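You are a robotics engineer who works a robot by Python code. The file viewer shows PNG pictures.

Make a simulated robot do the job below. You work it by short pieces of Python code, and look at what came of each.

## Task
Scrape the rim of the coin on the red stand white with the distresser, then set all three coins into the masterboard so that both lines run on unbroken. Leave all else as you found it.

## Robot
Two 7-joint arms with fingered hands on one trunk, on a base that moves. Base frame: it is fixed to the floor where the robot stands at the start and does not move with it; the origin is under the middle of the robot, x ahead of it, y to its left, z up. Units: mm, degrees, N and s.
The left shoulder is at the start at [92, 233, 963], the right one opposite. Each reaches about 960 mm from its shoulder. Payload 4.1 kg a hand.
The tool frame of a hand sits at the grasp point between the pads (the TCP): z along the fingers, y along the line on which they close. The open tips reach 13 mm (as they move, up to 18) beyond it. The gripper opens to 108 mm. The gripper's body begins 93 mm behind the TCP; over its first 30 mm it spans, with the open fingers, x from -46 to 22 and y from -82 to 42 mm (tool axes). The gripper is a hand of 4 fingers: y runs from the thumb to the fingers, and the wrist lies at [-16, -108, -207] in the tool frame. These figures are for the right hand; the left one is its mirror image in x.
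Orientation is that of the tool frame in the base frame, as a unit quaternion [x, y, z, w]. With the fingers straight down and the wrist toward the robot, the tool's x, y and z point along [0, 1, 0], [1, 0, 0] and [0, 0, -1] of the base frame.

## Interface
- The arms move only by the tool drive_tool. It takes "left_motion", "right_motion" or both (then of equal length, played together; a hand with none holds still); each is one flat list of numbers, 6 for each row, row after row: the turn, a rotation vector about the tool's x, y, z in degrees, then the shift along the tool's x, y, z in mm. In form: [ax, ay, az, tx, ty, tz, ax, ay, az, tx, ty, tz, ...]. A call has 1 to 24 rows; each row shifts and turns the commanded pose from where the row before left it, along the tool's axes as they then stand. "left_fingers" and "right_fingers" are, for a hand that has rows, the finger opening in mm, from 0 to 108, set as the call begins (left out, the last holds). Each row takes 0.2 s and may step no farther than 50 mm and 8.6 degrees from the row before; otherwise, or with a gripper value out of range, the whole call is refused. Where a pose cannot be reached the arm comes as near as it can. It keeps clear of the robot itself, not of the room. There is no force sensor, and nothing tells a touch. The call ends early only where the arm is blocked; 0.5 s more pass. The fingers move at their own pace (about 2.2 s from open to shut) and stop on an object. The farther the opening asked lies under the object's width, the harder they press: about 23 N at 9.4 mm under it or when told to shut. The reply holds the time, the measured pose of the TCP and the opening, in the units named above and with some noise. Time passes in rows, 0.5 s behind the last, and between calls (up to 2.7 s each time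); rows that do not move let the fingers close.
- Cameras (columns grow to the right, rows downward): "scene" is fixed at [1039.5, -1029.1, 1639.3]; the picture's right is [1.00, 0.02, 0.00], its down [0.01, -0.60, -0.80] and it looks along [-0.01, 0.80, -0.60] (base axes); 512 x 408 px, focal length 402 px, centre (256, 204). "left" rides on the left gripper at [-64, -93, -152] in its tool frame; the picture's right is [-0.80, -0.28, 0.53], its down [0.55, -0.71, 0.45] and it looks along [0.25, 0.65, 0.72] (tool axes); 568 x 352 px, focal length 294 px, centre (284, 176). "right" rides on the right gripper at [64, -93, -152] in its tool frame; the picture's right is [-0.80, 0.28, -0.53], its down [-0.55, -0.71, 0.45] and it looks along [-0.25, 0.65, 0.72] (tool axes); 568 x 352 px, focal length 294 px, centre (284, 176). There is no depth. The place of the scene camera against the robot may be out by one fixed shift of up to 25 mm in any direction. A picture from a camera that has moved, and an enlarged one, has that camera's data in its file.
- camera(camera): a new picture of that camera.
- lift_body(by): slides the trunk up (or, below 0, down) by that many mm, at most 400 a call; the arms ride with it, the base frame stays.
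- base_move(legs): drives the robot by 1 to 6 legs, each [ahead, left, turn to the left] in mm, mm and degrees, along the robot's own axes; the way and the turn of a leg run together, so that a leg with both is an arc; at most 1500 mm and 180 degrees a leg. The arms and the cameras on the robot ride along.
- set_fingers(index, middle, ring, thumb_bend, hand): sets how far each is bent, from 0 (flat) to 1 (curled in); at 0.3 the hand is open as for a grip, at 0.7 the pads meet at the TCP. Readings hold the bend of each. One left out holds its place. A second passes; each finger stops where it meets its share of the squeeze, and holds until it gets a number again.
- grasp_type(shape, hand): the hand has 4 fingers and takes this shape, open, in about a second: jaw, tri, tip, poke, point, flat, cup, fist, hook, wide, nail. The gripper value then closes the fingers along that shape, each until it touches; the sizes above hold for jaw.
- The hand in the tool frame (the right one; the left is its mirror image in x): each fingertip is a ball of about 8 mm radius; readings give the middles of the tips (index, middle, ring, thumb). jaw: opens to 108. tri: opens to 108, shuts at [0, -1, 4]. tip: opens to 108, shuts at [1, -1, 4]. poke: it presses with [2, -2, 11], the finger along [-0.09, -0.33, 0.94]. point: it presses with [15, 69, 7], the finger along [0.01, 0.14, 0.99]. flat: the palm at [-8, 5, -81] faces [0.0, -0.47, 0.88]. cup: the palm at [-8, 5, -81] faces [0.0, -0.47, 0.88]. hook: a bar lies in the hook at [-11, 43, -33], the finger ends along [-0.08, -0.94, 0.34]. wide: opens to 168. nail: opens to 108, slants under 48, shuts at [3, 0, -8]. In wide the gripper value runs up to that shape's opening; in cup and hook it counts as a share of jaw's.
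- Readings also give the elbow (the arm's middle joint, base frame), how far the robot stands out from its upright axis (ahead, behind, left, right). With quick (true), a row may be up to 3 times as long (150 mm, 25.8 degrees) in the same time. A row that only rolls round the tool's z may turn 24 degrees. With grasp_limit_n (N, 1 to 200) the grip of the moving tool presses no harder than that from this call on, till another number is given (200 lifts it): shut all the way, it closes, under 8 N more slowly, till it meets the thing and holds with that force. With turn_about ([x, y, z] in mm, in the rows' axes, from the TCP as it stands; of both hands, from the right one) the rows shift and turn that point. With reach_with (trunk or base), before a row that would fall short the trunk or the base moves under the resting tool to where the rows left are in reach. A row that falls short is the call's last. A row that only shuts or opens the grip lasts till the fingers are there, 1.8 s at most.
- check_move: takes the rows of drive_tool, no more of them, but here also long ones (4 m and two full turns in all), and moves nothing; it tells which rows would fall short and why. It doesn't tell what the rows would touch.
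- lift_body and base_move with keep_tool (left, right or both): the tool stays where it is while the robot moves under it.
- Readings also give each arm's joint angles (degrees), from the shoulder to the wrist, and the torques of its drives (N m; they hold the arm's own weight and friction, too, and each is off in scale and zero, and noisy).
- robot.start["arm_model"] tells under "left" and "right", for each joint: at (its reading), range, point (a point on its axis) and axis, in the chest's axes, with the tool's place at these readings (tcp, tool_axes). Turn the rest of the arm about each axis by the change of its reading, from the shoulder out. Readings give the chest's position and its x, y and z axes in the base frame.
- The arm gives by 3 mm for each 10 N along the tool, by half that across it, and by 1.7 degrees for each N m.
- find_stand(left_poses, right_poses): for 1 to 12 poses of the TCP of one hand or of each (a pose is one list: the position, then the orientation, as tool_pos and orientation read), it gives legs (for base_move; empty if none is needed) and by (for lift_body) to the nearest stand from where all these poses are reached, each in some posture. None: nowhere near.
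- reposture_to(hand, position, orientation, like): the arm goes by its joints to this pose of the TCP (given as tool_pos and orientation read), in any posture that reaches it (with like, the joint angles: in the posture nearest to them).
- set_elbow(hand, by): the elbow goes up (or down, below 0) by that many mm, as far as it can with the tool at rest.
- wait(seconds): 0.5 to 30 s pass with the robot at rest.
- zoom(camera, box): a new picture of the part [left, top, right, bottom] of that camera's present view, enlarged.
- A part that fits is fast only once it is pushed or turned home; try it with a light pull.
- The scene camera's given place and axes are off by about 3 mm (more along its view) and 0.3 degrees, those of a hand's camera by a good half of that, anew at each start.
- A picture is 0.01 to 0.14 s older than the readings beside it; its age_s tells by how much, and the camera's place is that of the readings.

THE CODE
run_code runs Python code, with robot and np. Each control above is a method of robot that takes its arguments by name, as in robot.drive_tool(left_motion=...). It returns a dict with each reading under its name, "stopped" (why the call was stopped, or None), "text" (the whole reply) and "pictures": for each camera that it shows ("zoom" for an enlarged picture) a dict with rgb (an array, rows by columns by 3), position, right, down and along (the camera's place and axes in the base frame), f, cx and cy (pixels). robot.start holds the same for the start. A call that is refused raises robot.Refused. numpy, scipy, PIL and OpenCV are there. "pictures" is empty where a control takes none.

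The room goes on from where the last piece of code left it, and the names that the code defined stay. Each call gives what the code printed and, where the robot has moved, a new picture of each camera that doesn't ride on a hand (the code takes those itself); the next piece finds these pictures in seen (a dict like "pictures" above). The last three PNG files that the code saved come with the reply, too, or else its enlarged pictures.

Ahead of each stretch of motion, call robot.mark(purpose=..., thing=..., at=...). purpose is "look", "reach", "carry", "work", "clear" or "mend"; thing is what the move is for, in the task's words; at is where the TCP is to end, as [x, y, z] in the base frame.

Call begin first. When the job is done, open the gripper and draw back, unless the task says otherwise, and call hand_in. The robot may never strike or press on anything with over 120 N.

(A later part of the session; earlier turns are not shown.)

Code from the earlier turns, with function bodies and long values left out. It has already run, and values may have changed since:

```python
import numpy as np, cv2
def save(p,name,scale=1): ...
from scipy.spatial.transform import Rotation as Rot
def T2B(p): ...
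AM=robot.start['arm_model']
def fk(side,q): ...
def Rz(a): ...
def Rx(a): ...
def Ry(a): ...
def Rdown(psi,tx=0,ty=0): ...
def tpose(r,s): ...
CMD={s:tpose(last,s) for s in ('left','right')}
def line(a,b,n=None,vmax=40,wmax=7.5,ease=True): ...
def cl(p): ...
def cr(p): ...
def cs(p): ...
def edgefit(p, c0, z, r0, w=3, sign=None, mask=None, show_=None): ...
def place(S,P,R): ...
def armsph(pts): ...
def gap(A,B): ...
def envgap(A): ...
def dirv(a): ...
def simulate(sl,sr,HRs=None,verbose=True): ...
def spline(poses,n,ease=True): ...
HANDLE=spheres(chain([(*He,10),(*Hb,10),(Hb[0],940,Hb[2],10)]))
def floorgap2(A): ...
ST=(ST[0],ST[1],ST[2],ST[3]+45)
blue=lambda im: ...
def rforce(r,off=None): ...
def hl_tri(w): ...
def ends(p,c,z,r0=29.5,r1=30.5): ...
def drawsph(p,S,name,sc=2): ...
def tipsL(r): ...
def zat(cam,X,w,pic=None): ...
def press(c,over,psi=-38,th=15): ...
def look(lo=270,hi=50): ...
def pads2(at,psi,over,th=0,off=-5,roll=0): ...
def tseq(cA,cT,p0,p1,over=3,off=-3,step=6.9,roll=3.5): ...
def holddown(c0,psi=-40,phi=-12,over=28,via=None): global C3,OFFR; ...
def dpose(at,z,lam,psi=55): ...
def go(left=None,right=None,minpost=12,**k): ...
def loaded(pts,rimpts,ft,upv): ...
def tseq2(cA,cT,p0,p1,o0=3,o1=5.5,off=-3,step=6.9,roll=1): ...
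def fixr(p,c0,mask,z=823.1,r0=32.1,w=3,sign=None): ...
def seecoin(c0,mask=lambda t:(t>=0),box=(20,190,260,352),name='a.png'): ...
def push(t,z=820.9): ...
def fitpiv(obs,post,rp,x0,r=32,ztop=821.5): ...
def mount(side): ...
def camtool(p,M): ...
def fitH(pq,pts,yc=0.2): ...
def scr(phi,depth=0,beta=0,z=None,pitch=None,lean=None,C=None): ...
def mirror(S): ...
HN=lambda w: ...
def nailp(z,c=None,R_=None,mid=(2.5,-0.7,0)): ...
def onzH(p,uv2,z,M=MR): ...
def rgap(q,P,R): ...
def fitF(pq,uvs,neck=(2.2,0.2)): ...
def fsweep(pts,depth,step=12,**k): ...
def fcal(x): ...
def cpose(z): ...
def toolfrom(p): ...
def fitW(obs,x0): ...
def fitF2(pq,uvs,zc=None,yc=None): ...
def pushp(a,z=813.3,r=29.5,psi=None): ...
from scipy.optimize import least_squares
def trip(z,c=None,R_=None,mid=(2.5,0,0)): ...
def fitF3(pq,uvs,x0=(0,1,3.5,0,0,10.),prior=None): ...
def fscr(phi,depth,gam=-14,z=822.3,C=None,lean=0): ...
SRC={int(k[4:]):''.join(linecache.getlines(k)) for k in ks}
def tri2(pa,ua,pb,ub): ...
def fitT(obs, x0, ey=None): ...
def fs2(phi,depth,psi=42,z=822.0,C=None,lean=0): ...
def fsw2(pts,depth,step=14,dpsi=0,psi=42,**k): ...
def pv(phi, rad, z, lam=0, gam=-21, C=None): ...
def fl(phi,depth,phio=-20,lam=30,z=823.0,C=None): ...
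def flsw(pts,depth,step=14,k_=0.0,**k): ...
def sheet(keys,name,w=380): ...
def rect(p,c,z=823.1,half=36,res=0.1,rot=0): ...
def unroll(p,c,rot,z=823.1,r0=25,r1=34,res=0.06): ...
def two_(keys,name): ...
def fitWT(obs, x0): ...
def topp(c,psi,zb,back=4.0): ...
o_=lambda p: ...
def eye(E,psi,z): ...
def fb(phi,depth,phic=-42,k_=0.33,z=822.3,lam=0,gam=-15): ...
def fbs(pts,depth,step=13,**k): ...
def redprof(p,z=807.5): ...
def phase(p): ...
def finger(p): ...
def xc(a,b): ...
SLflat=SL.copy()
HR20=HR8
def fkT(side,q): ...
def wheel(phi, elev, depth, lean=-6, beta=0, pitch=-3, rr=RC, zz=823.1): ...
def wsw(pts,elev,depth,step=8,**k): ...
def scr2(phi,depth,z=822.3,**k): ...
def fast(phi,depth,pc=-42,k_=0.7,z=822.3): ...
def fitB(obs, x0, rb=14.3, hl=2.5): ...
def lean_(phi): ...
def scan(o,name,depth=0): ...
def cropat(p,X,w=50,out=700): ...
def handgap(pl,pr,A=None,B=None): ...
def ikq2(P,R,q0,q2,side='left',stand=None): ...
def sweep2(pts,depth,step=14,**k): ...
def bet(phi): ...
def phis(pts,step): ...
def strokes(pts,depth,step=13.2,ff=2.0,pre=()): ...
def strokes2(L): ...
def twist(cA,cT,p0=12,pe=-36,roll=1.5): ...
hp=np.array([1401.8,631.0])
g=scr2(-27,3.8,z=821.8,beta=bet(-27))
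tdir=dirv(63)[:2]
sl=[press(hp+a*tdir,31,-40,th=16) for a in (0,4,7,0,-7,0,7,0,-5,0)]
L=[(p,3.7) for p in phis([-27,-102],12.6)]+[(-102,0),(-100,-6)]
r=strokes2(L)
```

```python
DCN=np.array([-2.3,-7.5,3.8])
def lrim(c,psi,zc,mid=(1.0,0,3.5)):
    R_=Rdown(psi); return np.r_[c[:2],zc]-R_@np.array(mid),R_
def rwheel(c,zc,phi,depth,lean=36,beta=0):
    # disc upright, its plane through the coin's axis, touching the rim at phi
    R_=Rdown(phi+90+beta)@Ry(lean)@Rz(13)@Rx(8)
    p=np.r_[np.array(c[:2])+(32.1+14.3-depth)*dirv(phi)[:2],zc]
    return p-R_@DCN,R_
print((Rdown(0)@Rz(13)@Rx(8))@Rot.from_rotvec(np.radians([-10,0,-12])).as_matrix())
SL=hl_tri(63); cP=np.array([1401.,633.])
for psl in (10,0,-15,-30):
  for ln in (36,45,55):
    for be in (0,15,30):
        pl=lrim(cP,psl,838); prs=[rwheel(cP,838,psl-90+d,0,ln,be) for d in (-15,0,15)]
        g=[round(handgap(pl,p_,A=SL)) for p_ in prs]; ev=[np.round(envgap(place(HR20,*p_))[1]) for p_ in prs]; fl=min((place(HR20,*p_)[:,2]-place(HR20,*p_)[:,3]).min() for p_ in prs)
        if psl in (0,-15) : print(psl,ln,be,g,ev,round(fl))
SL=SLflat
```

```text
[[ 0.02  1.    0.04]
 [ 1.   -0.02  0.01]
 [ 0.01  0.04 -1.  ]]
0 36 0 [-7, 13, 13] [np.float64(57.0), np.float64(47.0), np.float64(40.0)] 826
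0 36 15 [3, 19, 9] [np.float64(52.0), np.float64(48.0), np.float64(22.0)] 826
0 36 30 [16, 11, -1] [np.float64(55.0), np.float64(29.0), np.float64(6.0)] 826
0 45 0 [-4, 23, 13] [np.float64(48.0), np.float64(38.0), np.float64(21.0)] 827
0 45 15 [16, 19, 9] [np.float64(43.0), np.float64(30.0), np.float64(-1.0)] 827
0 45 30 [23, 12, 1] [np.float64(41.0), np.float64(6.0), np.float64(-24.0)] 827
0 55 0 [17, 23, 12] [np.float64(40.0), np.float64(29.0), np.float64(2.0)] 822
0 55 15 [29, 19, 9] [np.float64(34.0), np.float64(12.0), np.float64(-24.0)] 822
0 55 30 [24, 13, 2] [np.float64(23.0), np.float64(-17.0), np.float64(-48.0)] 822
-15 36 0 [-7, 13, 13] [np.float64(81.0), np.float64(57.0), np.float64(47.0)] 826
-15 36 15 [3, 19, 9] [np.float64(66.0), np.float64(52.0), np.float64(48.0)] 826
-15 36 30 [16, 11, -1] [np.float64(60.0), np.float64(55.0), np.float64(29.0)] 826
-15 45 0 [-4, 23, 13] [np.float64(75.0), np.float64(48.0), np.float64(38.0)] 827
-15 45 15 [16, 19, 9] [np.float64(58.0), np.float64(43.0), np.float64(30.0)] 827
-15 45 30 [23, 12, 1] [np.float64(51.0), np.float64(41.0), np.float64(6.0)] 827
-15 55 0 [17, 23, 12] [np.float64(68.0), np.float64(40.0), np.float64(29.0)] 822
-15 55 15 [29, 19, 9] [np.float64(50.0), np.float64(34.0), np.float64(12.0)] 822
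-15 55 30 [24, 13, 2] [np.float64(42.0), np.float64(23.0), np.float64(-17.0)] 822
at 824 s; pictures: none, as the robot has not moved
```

```python
def armscan(side,P,R,stand,HS,q0):
    # all elbow postures for one pose: returns rows q, err, elbow, wall gap, handle gap, poster gap
    Rc=Rz(stand[2]); c=np.array([stand[0],stand[1],stand[3]])+Rc@np.array([4,0,0]); Pl=Rc.T@(np.array(P)-c); Rl=Rc.T@R
    rg=np.array(AM[side]['range']); out=[]; q=np.array(q0,float)
    for q2 in (5,15,25,35,45):
        def f(q):
            p,r,_=fk(side,q); return np.r_[p-Pl,np.degrees(Rot.from_matrix(r@Rl.T).as_rotvec())*4,0.002*(q-q0),0.02*(q[1]-q2)]
        s=least_squares(f,np.clip(q,rg[:,0]+3.1,rg[:,1]-3.1),bounds=(rg[:,0]+3,rg[:,1]-3),max_nfev=40); q=s.x
        pts=(Rc@fk(side,q)[2].T).T+c; A=np.vstack([armsph(pts),place(HS,P,R)])
        out.append([*q,np.linalg.norm(s.fun[:6]),*pts[3],envgap(A)[0],gap(A,HANDLE),envgap(A)[1]])
    return np.array(out)
PL={'c3':(1401,633,824),'c2':(1402,743,824),'c1':(1402,833,824),'h1':(1272.5,817,822),'h2':(1272.3,739,822),'h3':(1272,661,822)}
HL76=hl_tri(76); HR76=mirror(HL76)
import time; t0=time.time()
for nm,c_ in PL.items():
    print(nm)
    for ps in (-90,-60,-30,0,30,60,90,120):
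        o=armscan('left',np.array(c_,float),Rdown(ps),ST,HL76,np.array([45,15,-50,95,30,-85,ps+40.]))
        ok=o[(o[:,7]<1.5)]
        if len(ok): b=ok[np.argmax(np.minimum(ok[:,11],ok[:,12]))]; print('  ',ps,b.round().astype(int))
print(time.time()-t0)
```

```text
c3
   -90 [  49   10  -24   68   68 -100  -75    0 1076  709 1002  115  104  133]
   -60 [  39   10  -21   84   55  -89  -47    0 1028  703  953  121  119  135]
   -30 [ 33  14 -30  95  39 -78 -12   0 989 715 932 144 117 150]
   0 [ 30  10 -34  98  15 -79  19   0 977 684 911 154 150 174]
   30 [ 33  11 -45  95   1 -88  57   0 994 692 924 156 140 140]
   60 [  46   14  -60   90   10 -103   98    0 1046  721  978  138   94   92]
   90 [  75   18  -94   85   58 -100  150    0 1141  738 1143  121  139   74]
   120 [  71   11  -82   69   65 -112  165    0 1149  694 1110   89  160   58]
c2
   -90 [  56   15  -21   50   70 -100  -90    0 1092  745 1049    5   75  243]
   -60 [  44   15  -14   71   60  -91  -59    0 1037  745  985   11   69  245]
   -30 [  35   12  -12   85   41  -83  -31    0 1002  714  939   45   97  260]
   0 [ 31  16 -24  92  24 -75   8   0 971 727 928  97  98 276]
   30 [ 32  15 -33  91   5 -81  44   0 978 719 927 119 114 220]
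   60 [  40   17  -45   86    4  -96   81    0 1013  737  960  114   85  183]
   90 [  70   28  -89   83   51  -96  138    0 1099  794 1130   65   77  171]
   120 [  70   19  -82   66   61 -107  155    0 1127  747 1117   88  112  155]
c1
   -60 [  51   16   -3   52   56  -94  -75    0 1068  758 1029  -79   53  335]
   -30 [  40   12    1   72   41  -86  -45    0 1028  729  967  -45   68  350]
   0 [  34   10   -4   82   23  -78  -12    0 1001  705  934    7   88  352]
   30 [ 34  19 -25  85  11 -76  35   0 976 747 942  29  74 299]
   60 [  39   19  -36   80    3  -88   71    0 1002  752  963   24   69  266]
   90 [  50   22  -52   71   18 -102  108    0 1049  770 1019   22   38  251]
   120 [  68   23  -78   58   55 -103  143    0 1111  768 1111   24   86  241]
h1
   -90 [  38   26  -11   78   73 -112  -86    0  973  799  980  -69   -2  340]
   -60 [  30   16    4   90   55 -109  -66    0  957  740  928  -63   27  340]
   -30 [ 22  18   0 102  47 -94 -38   0 907 733 903 -29  18 349]
   0 [ 17  16  -6 109  26 -85  -8   0 882 708 885  23  38 371]
   30 [ 17  24 -22 110   9 -84  35   0 860 744 898  45  61 348]
   60 [ 23  27 -34 107   0 -98  72   0 887 770 919  40  76 305]
   90 [  40   38  -58  104   23 -112  120    0  944  842 1009   17  -33  289]
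   120 [  59   41  -77   98   57 -112  161    0 1012  862 1104   -3   12  273]
h2
   -90 [  33   21  -13   90   71 -112  -76    0  965  765  948    9   44  269]
   -60 [  25   16   -5  101   57 -105  -55    0  933  724  908   15   57  268]
   -30 [ 18  16  -9 111  42 -92 -28   0 891 708 887  49  62 275]
   0 [ 14  16 -17 116  21 -85   3   0 866 695 876 101  90 296]
   30 [ 14  16 -27 115  -1 -89  37   0 869 692 876 123 129 294]
   60 [  25   26  -45  111   -1 -105   82    0  904  762  919   97   84  247]
   90 [  58   40  -83  112   42 -109  147    0 1009  859 1092    0    2  224]
h3
   -90 [  30   15  -17   99   67 -112  -68    0  964  726  924   87   95  202]
   -60 [ 22  15 -16 109  56 -99 -45   0 919 713 898  93  96 200]
   -30 [ 16  13 -19 117  36 -91 -20   0 885 682 876 127 117 203]
   0 [ 13  16 -29 120  14 -86  14   0 863 686 872 173 144 222]
   30 [ 16  16 -40 117  -5 -94  48   0 877 690 876 169 163 245]
   60 [  33   26  -61  115    5 -112   99    0  944  775  944   84   58  200]
   90 [  67   33  -93  114   52 -109  161    0 1068  824 1121   35   43  169]
10.410867929458618
at 824 s; pictures: none, as the robot has not moved
```

```python
def armscanR(P,R,stand,HS,q0):
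    side='right'; Rc=Rz(stand[2]); c=np.array([stand[0],stand[1],stand[3]])+Rc@np.array([4,0,0]); Pl=Rc.T@(np.array(P)-c); Rl=Rc.T@R
    rg=np.array(AM[side]['range']); out=[]; q=np.array(q0,float)
    for q3 in (-50,-80,-110):
        def f(q):
            p,r,_=fk(side,q); return np.r_[p-Pl,np.degrees(Rot.from_matrix(r@Rl.T).as_rotvec())*4,0.002*(q-q0),0.02*(q[2]-q3)]
        s=least_squares(f,np.clip(q,rg[:,0]+4.1,rg[:,1]-4.1),bounds=(rg[:,0]+4,rg[:,1]-4),max_nfev=40); q=s.x
        pts=(Rc@fk(side,q)[2].T).T+c; A=np.vstack([armsph(pts),place(HS,P,R)])
        out.append([*q,np.linalg.norm(s.fun[:6]),*pts[3],envgap(A)[0],envgap(A)[1]])
    return np.array(out)
for stand in (ST,(ST[0],ST[1],45,ST[3]-50),(ST[0],ST[1]+80,45,ST[3]-50)):
    print(np.round(stand))
    for nm,c_ in PL.items():
        res=[]
        for ps in range(-60,181,20):
            o=armscanR(np.array(c_,float),Rdown(ps),stand,HR76,np.array([65,25,-80,80,20,-60,110.-ps]))
            ok=o[(o[:,7]<1.5)&(o[:,11]>10)&(o[:,12]>15)]
            if len(ok): res.append((ps,int(ok[0,11]),int(ok[:,3].max())))
        print(nm,res)
```

```text
[ 841.  312.   27. 1228.]
c3 [(-60, 137, 61), (-40, 147, 74), (-20, 153, 84), (0, 153, 91), (20, 153, 95), (40, 159, 97), (60, 160, 97), (80, 157, 94), (100, 120, 90), (120, 86, 80), (140, 61, 67), (160, 47, 51), (180, 46, 24)]
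c2 [(-20, 59, 46), (0, 89, 63), (20, 126, 71), (40, 122, 76), (60, 113, 76), (80, 110, 73), (100, 110, 65), (120, 85, 47)]
c1 [(20, 36, 27), (40, 32, 44), (60, 23, 46), (80, 20, 39)]
h1 [(0, 15, 48), (20, 52, 61), (40, 48, 69), (60, 39, 72), (80, 36, 72), (100, 36, 67), (120, 39, 54)]
h2 [(-40, 41, 51), (-20, 63, 66), (0, 93, 77), (20, 130, 85), (40, 126, 89), (60, 117, 91), (80, 114, 90), (100, 114, 87), (120, 117, 80), (140, 122, 67), (160, 123, 50)]
h3 [(-40, 119, 80), (-20, 141, 89), (0, 171, 96), (20, 208, 101), (40, 204, 104), (60, 195, 105), (80, 192, 104), (100, 192, 102), (120, 195, 97), (140, 190, 87), (160, 176, 77), (180, 175, 65)]
[ 841.  312.   45. 1178.]
c3 [(-60, 136, 88), (-40, 147, 100), (-20, 145, 108), (0, 146, 113), (20, 145, 116), (40, 151, 117), (60, 160, 116), (80, 142, 114), (100, 120, 110), (120, 86, 103), (140, 61, 92), (160, 47, 84), (180, 46, 76)]
c2 [(-60, 27, 58), (-40, 37, 72), (-20, 59, 83), (0, 89, 92), (20, 126, 97), (40, 122, 99), (60, 113, 99), (80, 110, 97), (100, 110, 93), (120, 85, 84), (140, 60, 71), (160, 46, 56), (180, 45, 36)]
c1 [(20, 36, 76), (40, 32, 79), (60, 23, 81), (80, 20, 79), (100, 20, 72), (120, 23, 58), (140, 28, 31)]
h1 [(0, 15, 83), (20, 52, 89), (40, 48, 94), (60, 39, 97), (80, 36, 96), (100, 36, 93), (120, 39, 87), (140, 44, 76), (160, 45, 62), (180, 22, 43)]
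h2 [(-60, 31, 69), (-20, 63, 94), (0, 93, 101), (20, 130, 107), (40, 126, 110), (60, 117, 111), (80, 114, 111), (100, 114, 108), (120, 117, 104), (140, 122, 95), (160, 123, 85), (180, 100, 75)]
h3 [(-20, 141, 111), (0, 170, 118), (20, 191, 122), (40, 198, 124), (60, 195, 124), (80, 192, 123), (100, 187, 121), (120, 168, 117), (140, 159, 110), (160, 160, 101), (180, 169, 94)]
[ 841.  392.   45. 1178.]
c3 [(-20, 123, 121), (0, 121, 125), (20, 138, 127), (40, 154, 127), (60, 151, 126), (80, 152, 124), (100, 120, 120), (120, 86, 114), (140, 61, 105), (160, 47, 97), (180, 46, 91)]
c2 [(-60, 27, 81), (-40, 37, 93), (-20, 59, 101), (0, 89, 108), (20, 126, 112), (40, 122, 113), (60, 113, 112), (80, 110, 110), (100, 110, 106), (120, 85, 99), (140, 60, 89), (160, 46, 78), (180, 45, 69)]
c1 [(20, 36, 95), (40, 32, 98), (60, 23, 97), (80, 20, 95), (100, 20, 91), (120, 23, 81), (140, 28, 68), (160, 29, 52)]
h1 [(0, 15, 102), (20, 52, 107), (40, 48, 110), (60, 39, 112), (80, 36, 111), (100, 36, 108), (120, 39, 104), (140, 44, 95), (160, 45, 85), (180, 22, 75)]
h2 [(-20, 63, 112), (0, 93, 118), (20, 130, 122), (40, 126, 124), (60, 117, 124), (80, 114, 123), (100, 114, 121), (120, 117, 117), (140, 122, 110), (160, 123, 102), (180, 100, 94)]
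h3 [(0, 141, 132), (20, 151, 134), (40, 180, 135), (60, 195, 135), (80, 174, 134), (100, 162, 132), (120, 157, 128), (140, 146, 122), (160, 143, 115), (180, 147, 108)]
at 824 s; pictures: none, as the robot has not moved
```

```python
cP=np.array([1401.,633.])
WR=rwheel(cP,842,-108,-55,38,8)
P0,R0=CMD['right']
sr=spline([CMD['right'],(P0+np.array([-3,-14,12.]),R0),WR],12)
ov=[31,29,27,24,21,18,15,12,9.5,7,5,3,1,-2,-5]
sl=[press(hp+np.array([3.0,-0.5])*min(1,i/4),o_,-40,th=16) for i,o_ in enumerate(ov)]
SL=SLflat; o=simulate(sl,sr,HR20,verbose=False); print(o[:,[0,3,4,6,9,11]].round().astype(int).T); print([round(floorgap2(place(HR20,*p_))) for p_ in sr])
HOV=lrim(cP,35,860)
sl2=spline([sl[-1],(sl[-1][0]+np.array([15,-12,22.]),sl[-1][1]),HOV],13)
o=simulate(sl2,[WR],HR20,verbose=False); print(o[:,[0,1,5,7,8,10]].round().astype(int).T); print([round(floorgap2(place(SLflat,*p_))) for p_ in sl2])
for w_ in (108,76):
    print(w_,[round(gap(np.vstack([place(hl_tri(w_),*p_)]),place(HR20,*WR))) for p_ in (HOV,lrim(cP,35,820),lrim(cP,10,838),lrim(cP,-15,838))])
SL=hl_tri(76); print(simulate([HOV,lrim(cP,35,820),lrim(cP,10,838),lrim(cP,-15,838)],[WR],HR20,verbose=False)[:,0]); SL=SLflat
```

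```text
[[  34   43   53   56   59   61   63   64   65   65   65   65   64   64   64]
 [ 159  161  164  167  170  173  177  180  184  187  190  193  193  193  193]
 [  92   84   73   63   53   45   40   37   35   35   35   36   36   36   36]
 [   0    0    0    0    0    0    0    0    0    0    0    0    0    0    0]
 [1135 1134 1128 1121 1112 1101 1090 1079 1068 1058 1049 1042 1042 1042 1042]
 [ -85  -86  -85  -85  -84  -83  -82  -81  -81  -80  -79  -79  -79  -79  -79]]
[-7, -3, -1, 0, 2, 3, 4, 4, 4, 5, 5, 3]
[[  60   61   68   80   74   53   33   17    5   -3   -6   -6   -4]
 [ 114  119  129  141  136  124  114  107  105  106  109  112  115]
 [   0    0    0    0    0    0    0    0    0    0    0    0    0]
 [ 745  740  730  718  705  690  675  660  646  634  623  614  608]
 [ 945  947  942  937  932  927  923  920  917  914  913  911  910]
 [-102 -102 -101  -99  -98  -96  -95  -94  -94  -94  -93  -94  -94]]
[16, 23, 25, 28, 37, 46, 49, 53, 55, 57, 59, 59, 45]
108 [-4, 9, 11, 56]
76 [-4, 9, 11, 56]
[-3.98 -2.49 11.21 55.89]
at 824 s; pictures: none, as the robot has not moved
```

```python
SL=hl_tri(90)
for ph,dd,zz,ln in ((-108,-85,850,38),(-115,-80,850,38),(-100,-80,850,38),(-95,-70,845,38),(-108,-70,848,48)):
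    W_=rwheel(cP,zz,ph,dd,ln,8)
    o=simulate([HOV,lrim(cP,35,820),lrim(cP,10,838),lrim(cP,-15,838)],[W_],HR20,verbose=False); print(ph,dd,o[:,0].round(),o[0,[4,6,9]].round(),round(floorgap2(place(HR20,*W_))),(W_[0]+W_[1]@np.array([64,-93,-152])).round())
SL=SLflat
```

```text
-108 -85 [21. 26. 40. 84.] [  35.    0. 1032.] 1 [1308.  476. 1029.]
-115 -80 [16. 10. 26. 66.] [  53.    0. 1015.] 1 [1291.  494. 1029.]
-100 -80 [14. 29. 49. 95.] [  16.    0. 1048.] 1 [1331.  470. 1029.]
-95 -70 [ 6. 20. 47. 81.] [   0.    0. 1054.] -4 [1347.  474. 1024.]
-108 -70 [35. 40. 54. 93.] [  30.    0. 1000.] 0 [1307.  461. 1018.]
at 824 s; pictures: none, as the robot has not moved
```

```python
WR=rwheel(cP,854,-108,-70,46,8)
sr=spline([CMD['right'],(P0+np.array([-3,-14,14.]),R0),WR],13)
robot.mark(purpose='clear',thing='coin on the red stand',at=list(T2B(sl[-1][0])))
r=go(left=sl,right=sr); print(tipsL(r),r['right_fingertips'])
robot.mark(purpose='reach',thing='coin on the red stand',at=list(T2B(lrim(cP,35,820.3)[0])))
r=go(left=sl2)
r=robot.grasp_type(hand='left',shape='tri'); last=r; SL=hl_tri(108); print(r['left_fingertips'],r['left_gripper_width'])
pl_=robot.camera(camera='left')['pictures']['left']; save(pl_,'a.png',2)
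pr_=robot.camera(camera='right')['pictures']['right']; save(pr_,'b.png',2)
```

```text
least gap hands 33.0 right to wall/poster 159.0 33.0 right elbow z 1029.0
left elbow at end [970 747 938] least gap to wall/handle 111 82 ik err 0
{'time': 828.0, 'stopped': None}
left T [1310.16  696.96  846.5 ] psi -40.0 z [-21.4  17.7 -96.1] w 0.1 q [  32.   19.  -25.  104.   44. -101.  -20.] elbow [967. 748. 940.]
right T [1372.88  522.02  857.3 ] psi -13.3 z [ -0.6  74.4 -66.8] w 2.5 q [ 37.  43. -74. 122.  -0. -74. 154.] elbow [1320.   47. 1008.]
left err [ 1.36 -0.65  0.1 ] [0.01 0.18 0.07]
right err [-0.01  2.77  1.09] [-0.2  -0.02 -0.01]
[[1384.   618.2  843.5]
 [1406.8  630.9  836.3]
 [1414.9  654.4  841.1]
 [1346.2  647.4  860.7]] [[2.5, -1.5, 1.2], [-9.7, -1.5, -63.4], [-26.5, -3.5, -70.5], [0.3, -15.4, 4.3]]
left elbow at end [1009  608  910] least gap to wall/handle 114 83 ik err 0
{'time': 831.1, 'stopped': None}
left T [1402.69  630.48  863.5 ] psi 34.8 z [  -0.1   -0.4 -100. ] w 0.1 q [ 37.  12. -45.  98.   3. -96.  62.] elbow [1013.  699.  940.]
right T [1373.08  521.55  857.3 ] psi -13.3 z [ -0.6  74.4 -66.8] w 2.5 q [ 37.  43. -74. 122.   0. -74. 154.] elbow [1319.   42. 1008.]
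left err [ 1.12 -1.7   0.  ] [-0.23  0.04 -0.18]
[[-8.8, 63.5, 3.5], [8.7, 66.6, 4.0], [26.6, -6.5, -56.4], [6.9, -57.1, 3.0]] 104.6
at 832 s; pictures: scene, a.png, b.png
```

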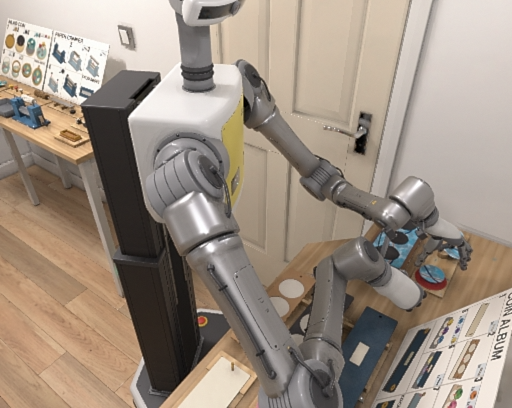

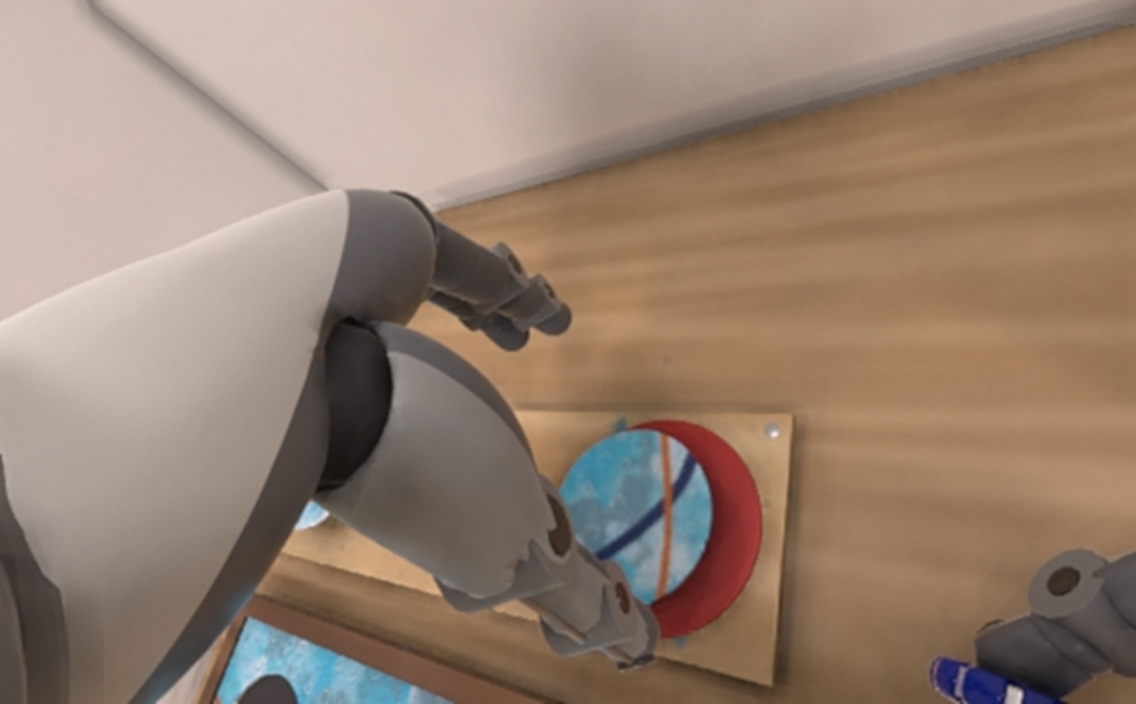

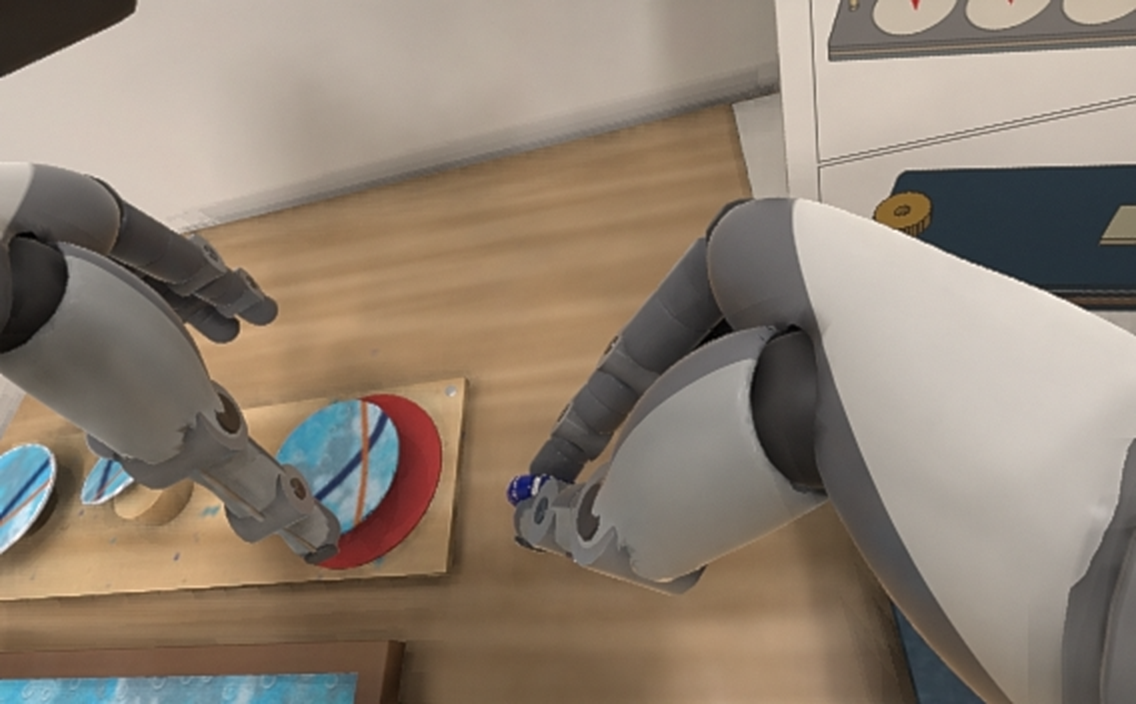

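```python
a_=zat('left',[1401,633,823],130); b_=zat('right',[1401,633,823],110); s_=zat('scene',[1401,633,823],50)
for nm,p_,f_,m_ in (('L',a_,cl,lambda t:(t>215)|(t<70)),('R',b_,cr,lambda t:(t>215)|(t<70)),('S',s_,cs,lambda t:(t>180)&(t<360))):
    c,res_,n=fixr(f_(p_),cP,m_,w=5); c,res_,n=fixr(f_(p_),c,m_,w=2); print(nm,c,res_,n,edgefit(f_(p_),c,823.1,32,w=2,sign=blue,mask=m_)[0],ends(f_(p_),c,823.1))
save(a_,'a.png',2); save(s_,'b.png',2)
```

```text
L [1399.47  636.05] 0.05 56 [1399.44  636.08   32.13] {'orange': [(218.2, 3.5), (339.6, 6.5)], 'blue': [(312.8, 10.0)]}
R [1399.9   635.14] 0.15 63 [1399.63  635.39   32.39] {'orange': [(216.0, 5.5), (339.9, 6.0)], 'blue': [(313.1, 8.5)]}
S [1399.81  635.06] 0.1 55 [1399.8   634.82   31.9 ] {'orange': [(214.9, 5.5), (341.7, 5.5)], 'blue': [(145.8, 10.5), (314.7, 10.0)]}
at 832 s; pictures: a.png, b.png
```

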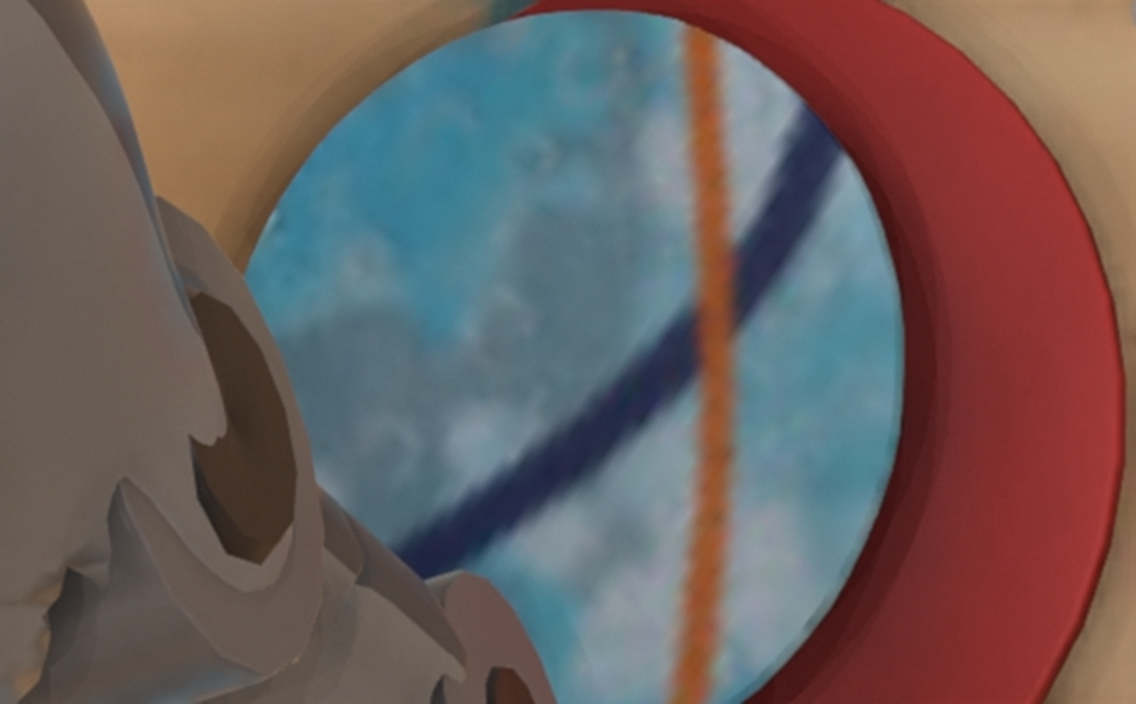

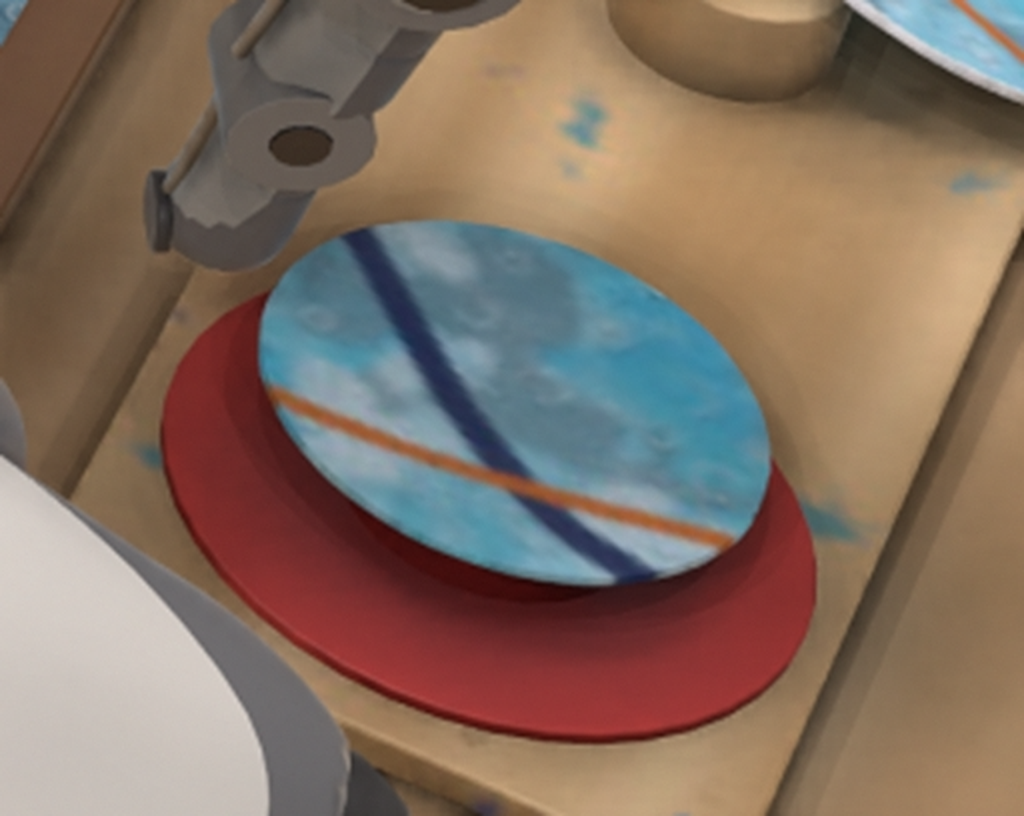

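```python
cC=np.array([1399.6,635.5]); EL=np.array([1.0,-1.5,0])
g=lrim(cC,35,820.4,mid=(0.3,0.3,3.5)); g=(g[0]-EL,g[1]); SL=hl_tri(80)
r=go(left=line(CMD['left'],g,n=8),lf=76,grasp_limit_n=4)
def tipsT(r,s='left'):
    P,R=tpose(r,s); return (P+np.array(r[s+'_fingertips'])@R.T)
def tripinfo(r,c,s='left'):
    T_=tipsT(r,s)[[0,1,3]]; print(r[s+'_fingertips'],r[s+'_gripper_width']); print('z',T_[:,2].round(1),'radii',np.linalg.norm(T_[:,:2]-c[:2],axis=1).round(1))
    s_=least_squares(lambda x:np.linalg.norm(T_[:,:2]-x[:2],axis=1)-x[2],[c[0],c[1],40]); print('circle',s_.x.round(1),'off',(s_.x[:2]-c[:2]).round(1)); return T_
T_=tripinfo(r,cC)
a_=zat('left',[1400,635,823],150); b_=zat('right',[1400,635,823],130); s_=zat('scene',[1400,635,823],55)
drawsph(cl(a_),np.c_[T_,[8]*3],'a.png'); drawsph(cr(b_),np.c_[T_,[8]*3],'b.png'); drawsph(cs(s_),np.c_[T_,[8]*3],'c.png')
```

```text
left elbow at end [998 699 930] least gap to wall/handle 159 127 ik err 0
{'time': 834.1, 'stopped': None}
left T [1399.18  635.59  822.5 ] psi 34.7 z [  -0.3   -0.4 -100. ] w 77.6 q [ 34.  12. -47.  96.   1. -90.  63.] elbow [995. 701. 933.]
right T [1373.05  521.77  857.1 ] psi -13.3 z [ -0.6  74.4 -66.8] w 2.5 q [ 37.  43. -74. 122.  -0. -74. 154.] elbow [1318.   46. 1009.]
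left err [ 0.65 -1.   -1.4 ] [-0.21  0.15 -0.34]
[[-8.5, 45.6, 4.2], [9.9, 44.4, 4.2], [26.8, -7.7, -60.2], [3.8, -46.6, 2.8]] 77.6
z [818.1 818.1 819.9] radii [46.  45.3 47.1]
circle [1400.1  633.4   46.5] off [ 0.5 -2.1]
at 834 s; pictures: scene, a.png, b.png, c.png
```

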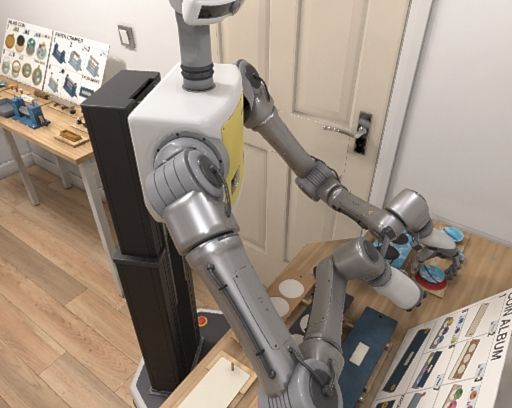

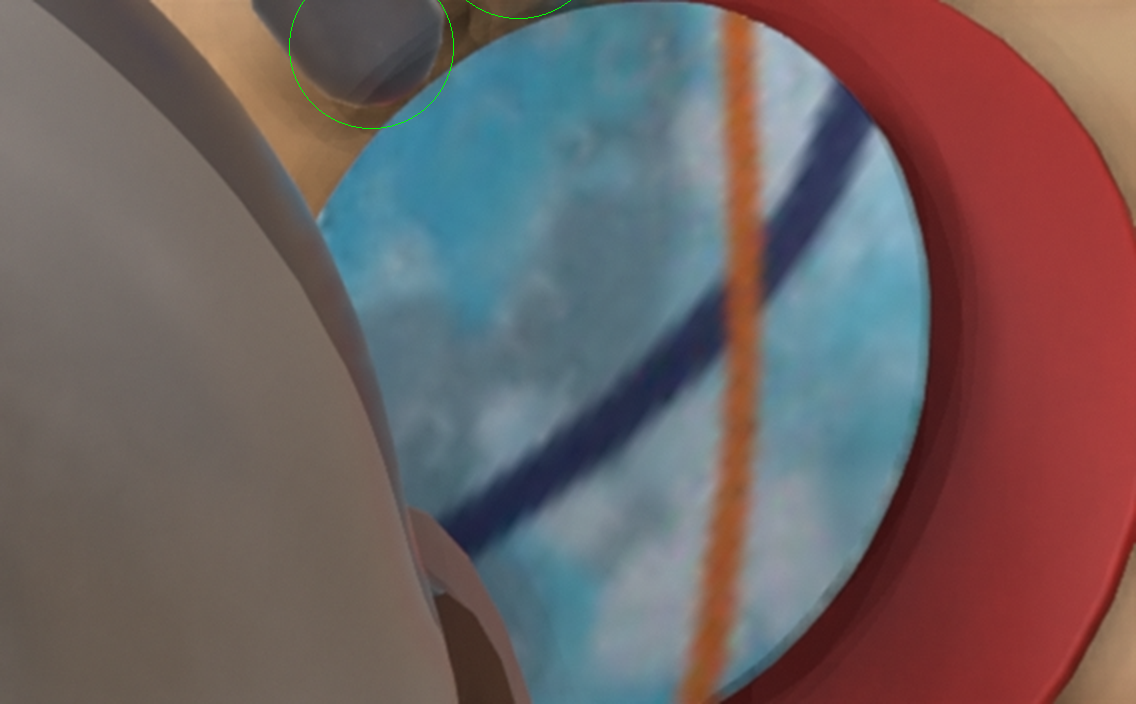

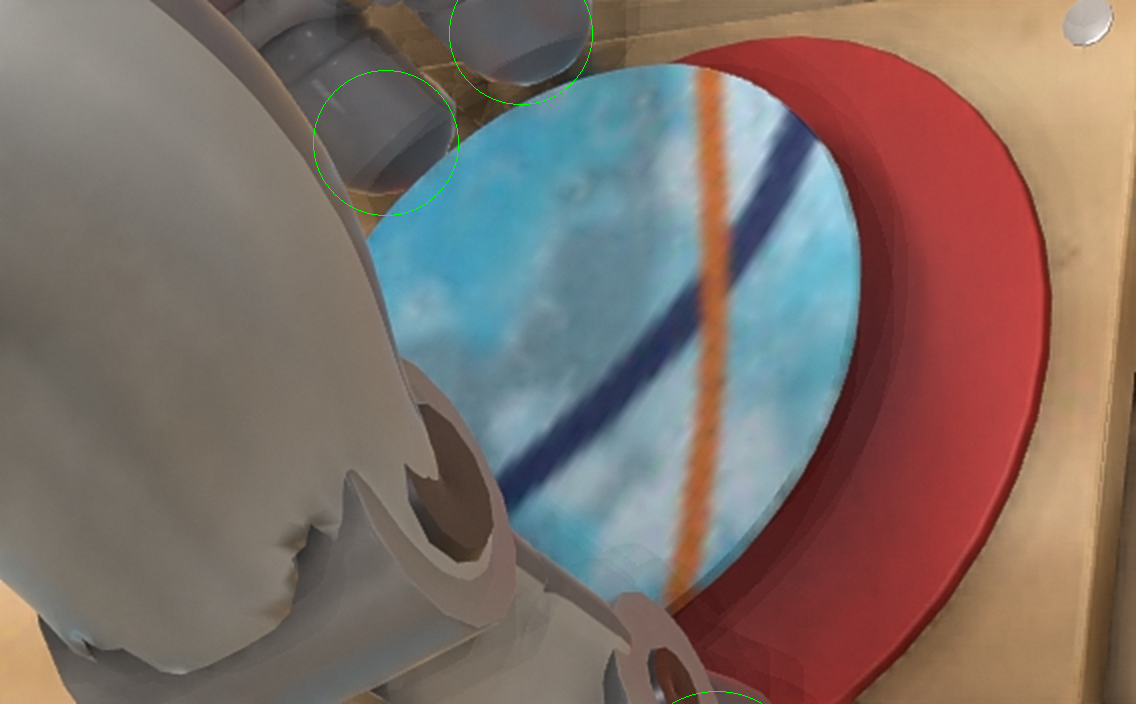

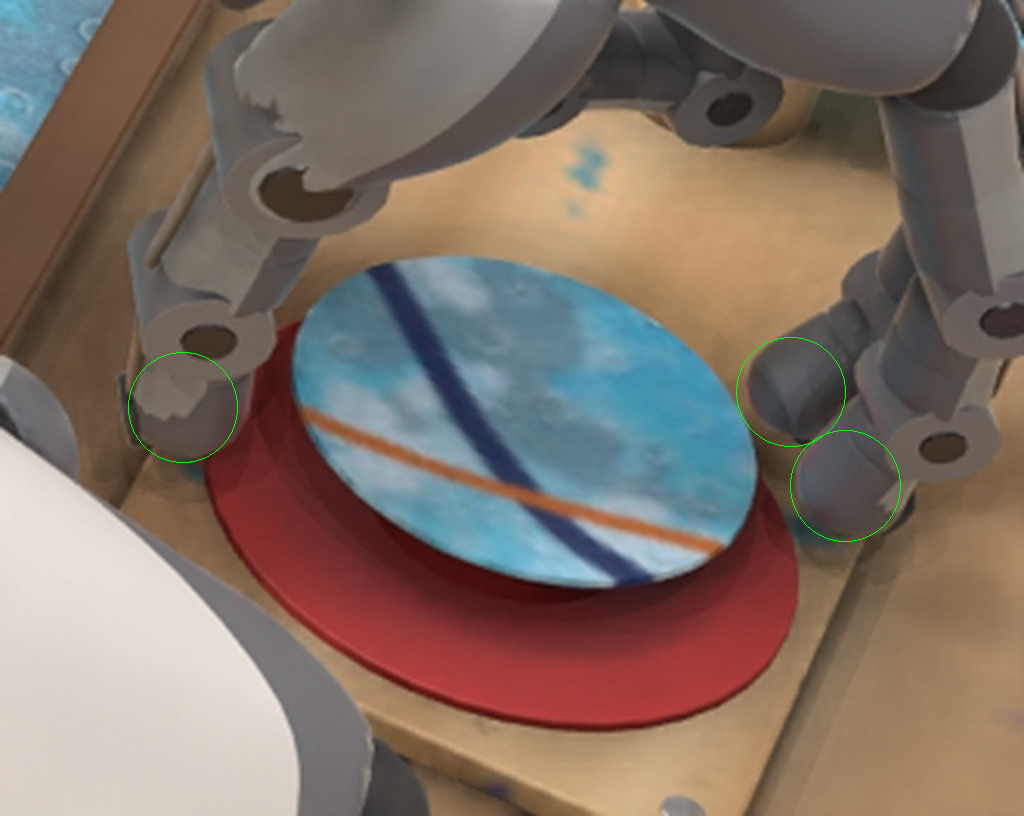

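```python
P1,R1=CMD['left']; g=(P1+np.array([0,0.9,0.4]),R1@Rx(-0.8))
r=go(left=[g]*4,lf=61,grasp_limit_n=4); T_=tripinfo(r,cC)
a_=zat('left',[1405,638,823],170); s_=zat('scene',[1400,635,823],55)
save(a_,'a.png',2); save(s_,'c.png',2)
for nm,p_,f_,m_ in (('L',a_,cl,lambda t:(t>235)|(t<10)),('S',s_,cs,lambda t:(t>230)&(t<360))):
    c,res_,n=fixr(f_(p_),cC,m_,w=4); print(nm,c,res_,n,edgefit(f_(p_),c,823.1,32,w=2,sign=blue,mask=m_)[0],ends(f_(p_),c,823.1))
```

```text
left elbow at end [996 701 930] least gap to wall/handle 158 129 ik err 0
{'time': 835.4, 'stopped': None}
left T [1399.23  635.86  822.7 ] psi 35.1 z [   1.1    0.6 -100. ] w 61.0 q [ 34.  12. -47.  96.  -0. -90.  64.] elbow [997. 698. 932.]
right T [1373.05  521.77  857.1 ] psi -13.3 z [ -0.6  74.4 -66.8] w 2.5 q [ 37.  43. -74. 122.  -0. -74. 154.] elbow [1318.   46. 1009.]
left err [ 0.7  -1.62 -1.6 ] [-0.11  0.01  0.15]
[[-8.8, 38.0, 4.5], [10.3, 38.2, 4.1], [27.5, -8.1, -59.8], [4.2, -38.3, 2.9]] 61.0
z [818.7 819.1 819.3] radii [38.9 39.7 38.6]
circle [1399.   637.1   38.9] off [-0.6  1.6]
L [1399.9   636.88] 0.05 44 [1399.76  637.1    32.32] {'orange': [(216.4, 5.5), (340.1, 6.5)], 'blue': [(313.1, 9.0)]}
S [1400.53  636.02] 0.05 41 [1400.58  635.88   31.97] {'orange': [(214.9, 5.0), (341.8, 6.0)], 'blue': [(145.6, 9.5), (199.6, 2.5), (314.9, 8.5)]}
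at 835 s; pictures: scene, a.png, c.png
```

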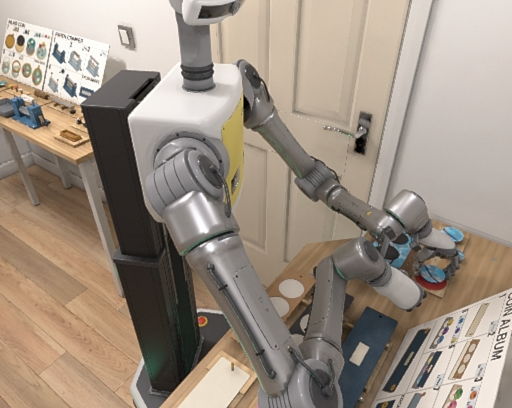

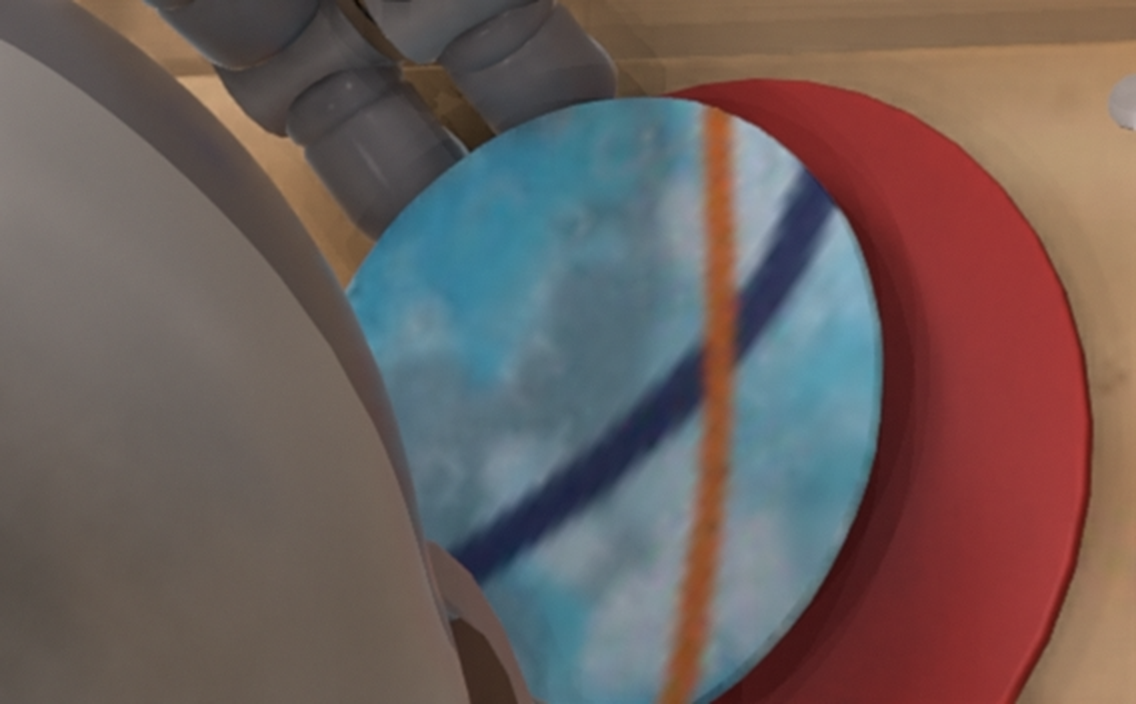

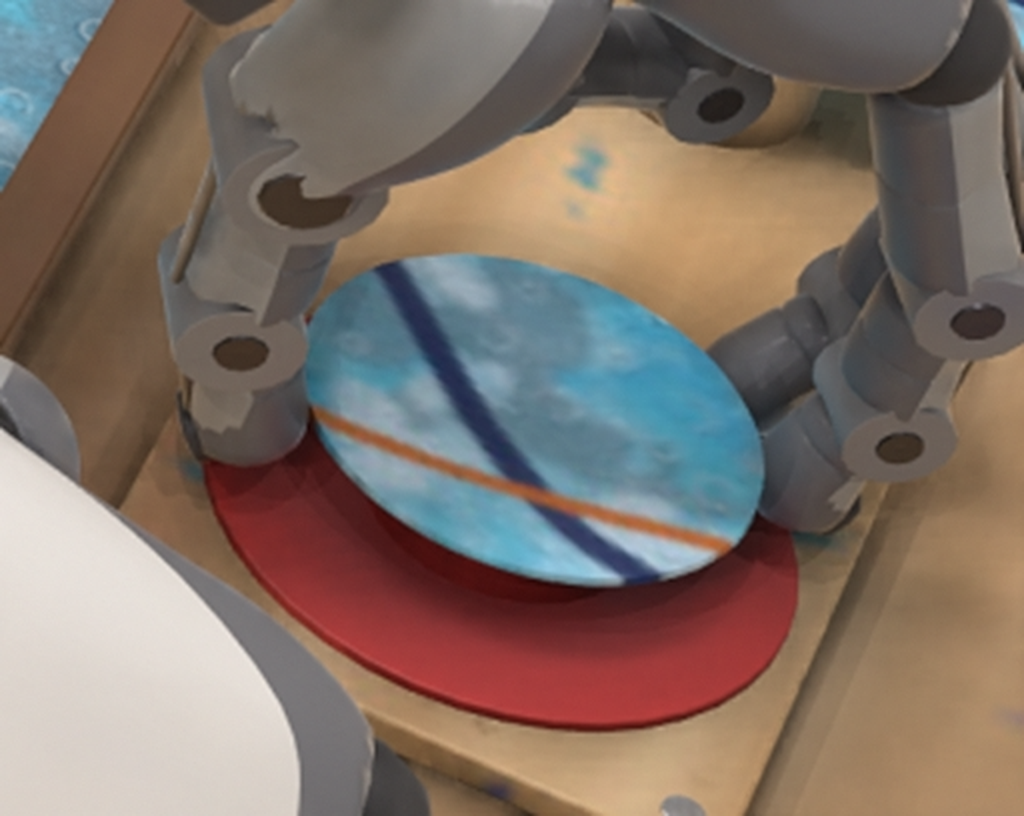

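```python
P1,R1=CMD['left']; g=(P1+np.array([0.3,0.3,0.7]),R1)
r=go(left=[g]*3,lf=57.8,grasp_limit_n=4); T_=tripinfo(r,cC)
s_=zat('scene',[1400,635,823],55); save(s_,'c.png',2); a_=zat('left',[1405,638,823],170); save(a_,'a.png',2)
for nm,p_,f_,m_ in (('L',a_,cl,lambda t:(t>235)|(t<10)),('S',s_,cs,lambda t:(t>230)&(t<360))):
    c,res_,n=fixr(f_(p_),cC,m_,w=4); print(nm,c,res_,n,edgefit(f_(p_),c,823.1,32,w=2,sign=blue,mask=m_)[0])
```

```text
left elbow at end [997 701 930] least gap to wall/handle 158 129 ik err 0
{'time': 836.5, 'stopped': None}
left T [1398.65  637.41  824.2 ] psi 35.1 z [   1.1    0.6 -100. ] w 51.0 q [ 34.  12. -47.  96.   0. -90.  64.] elbow [995. 702. 931.]
right T [1373.05  521.77  857.1 ] psi -13.3 z [ -0.6  74.4 -66.8] w 2.5 q [ 37.  43. -74. 122.  -0. -74. 154.] elbow [1318.   46. 1009.]
left err [-0.17 -0.37 -0.8 ] [-0.11  0.01  0.15]
[[-9.5, 33.5, 4.0], [10.3, 33.5, 4.0], [27.2, -6.6, -64.7], [3.3, -32.9, 3.2]] 51.0
z [820.6 820.6 820.6] radii [34.7 36.1 33. ]
circle [1399.3  638.3   34. ] off [-0.3  2.8]
L [1399.82  637.3 ] 1.42 9 [1398.11  638.22   31.49]
S [1402.93  645.34] 0.87 13 [1402.93  648.03   33.66]
at 836 s; pictures: scene, c.png, a.png
```

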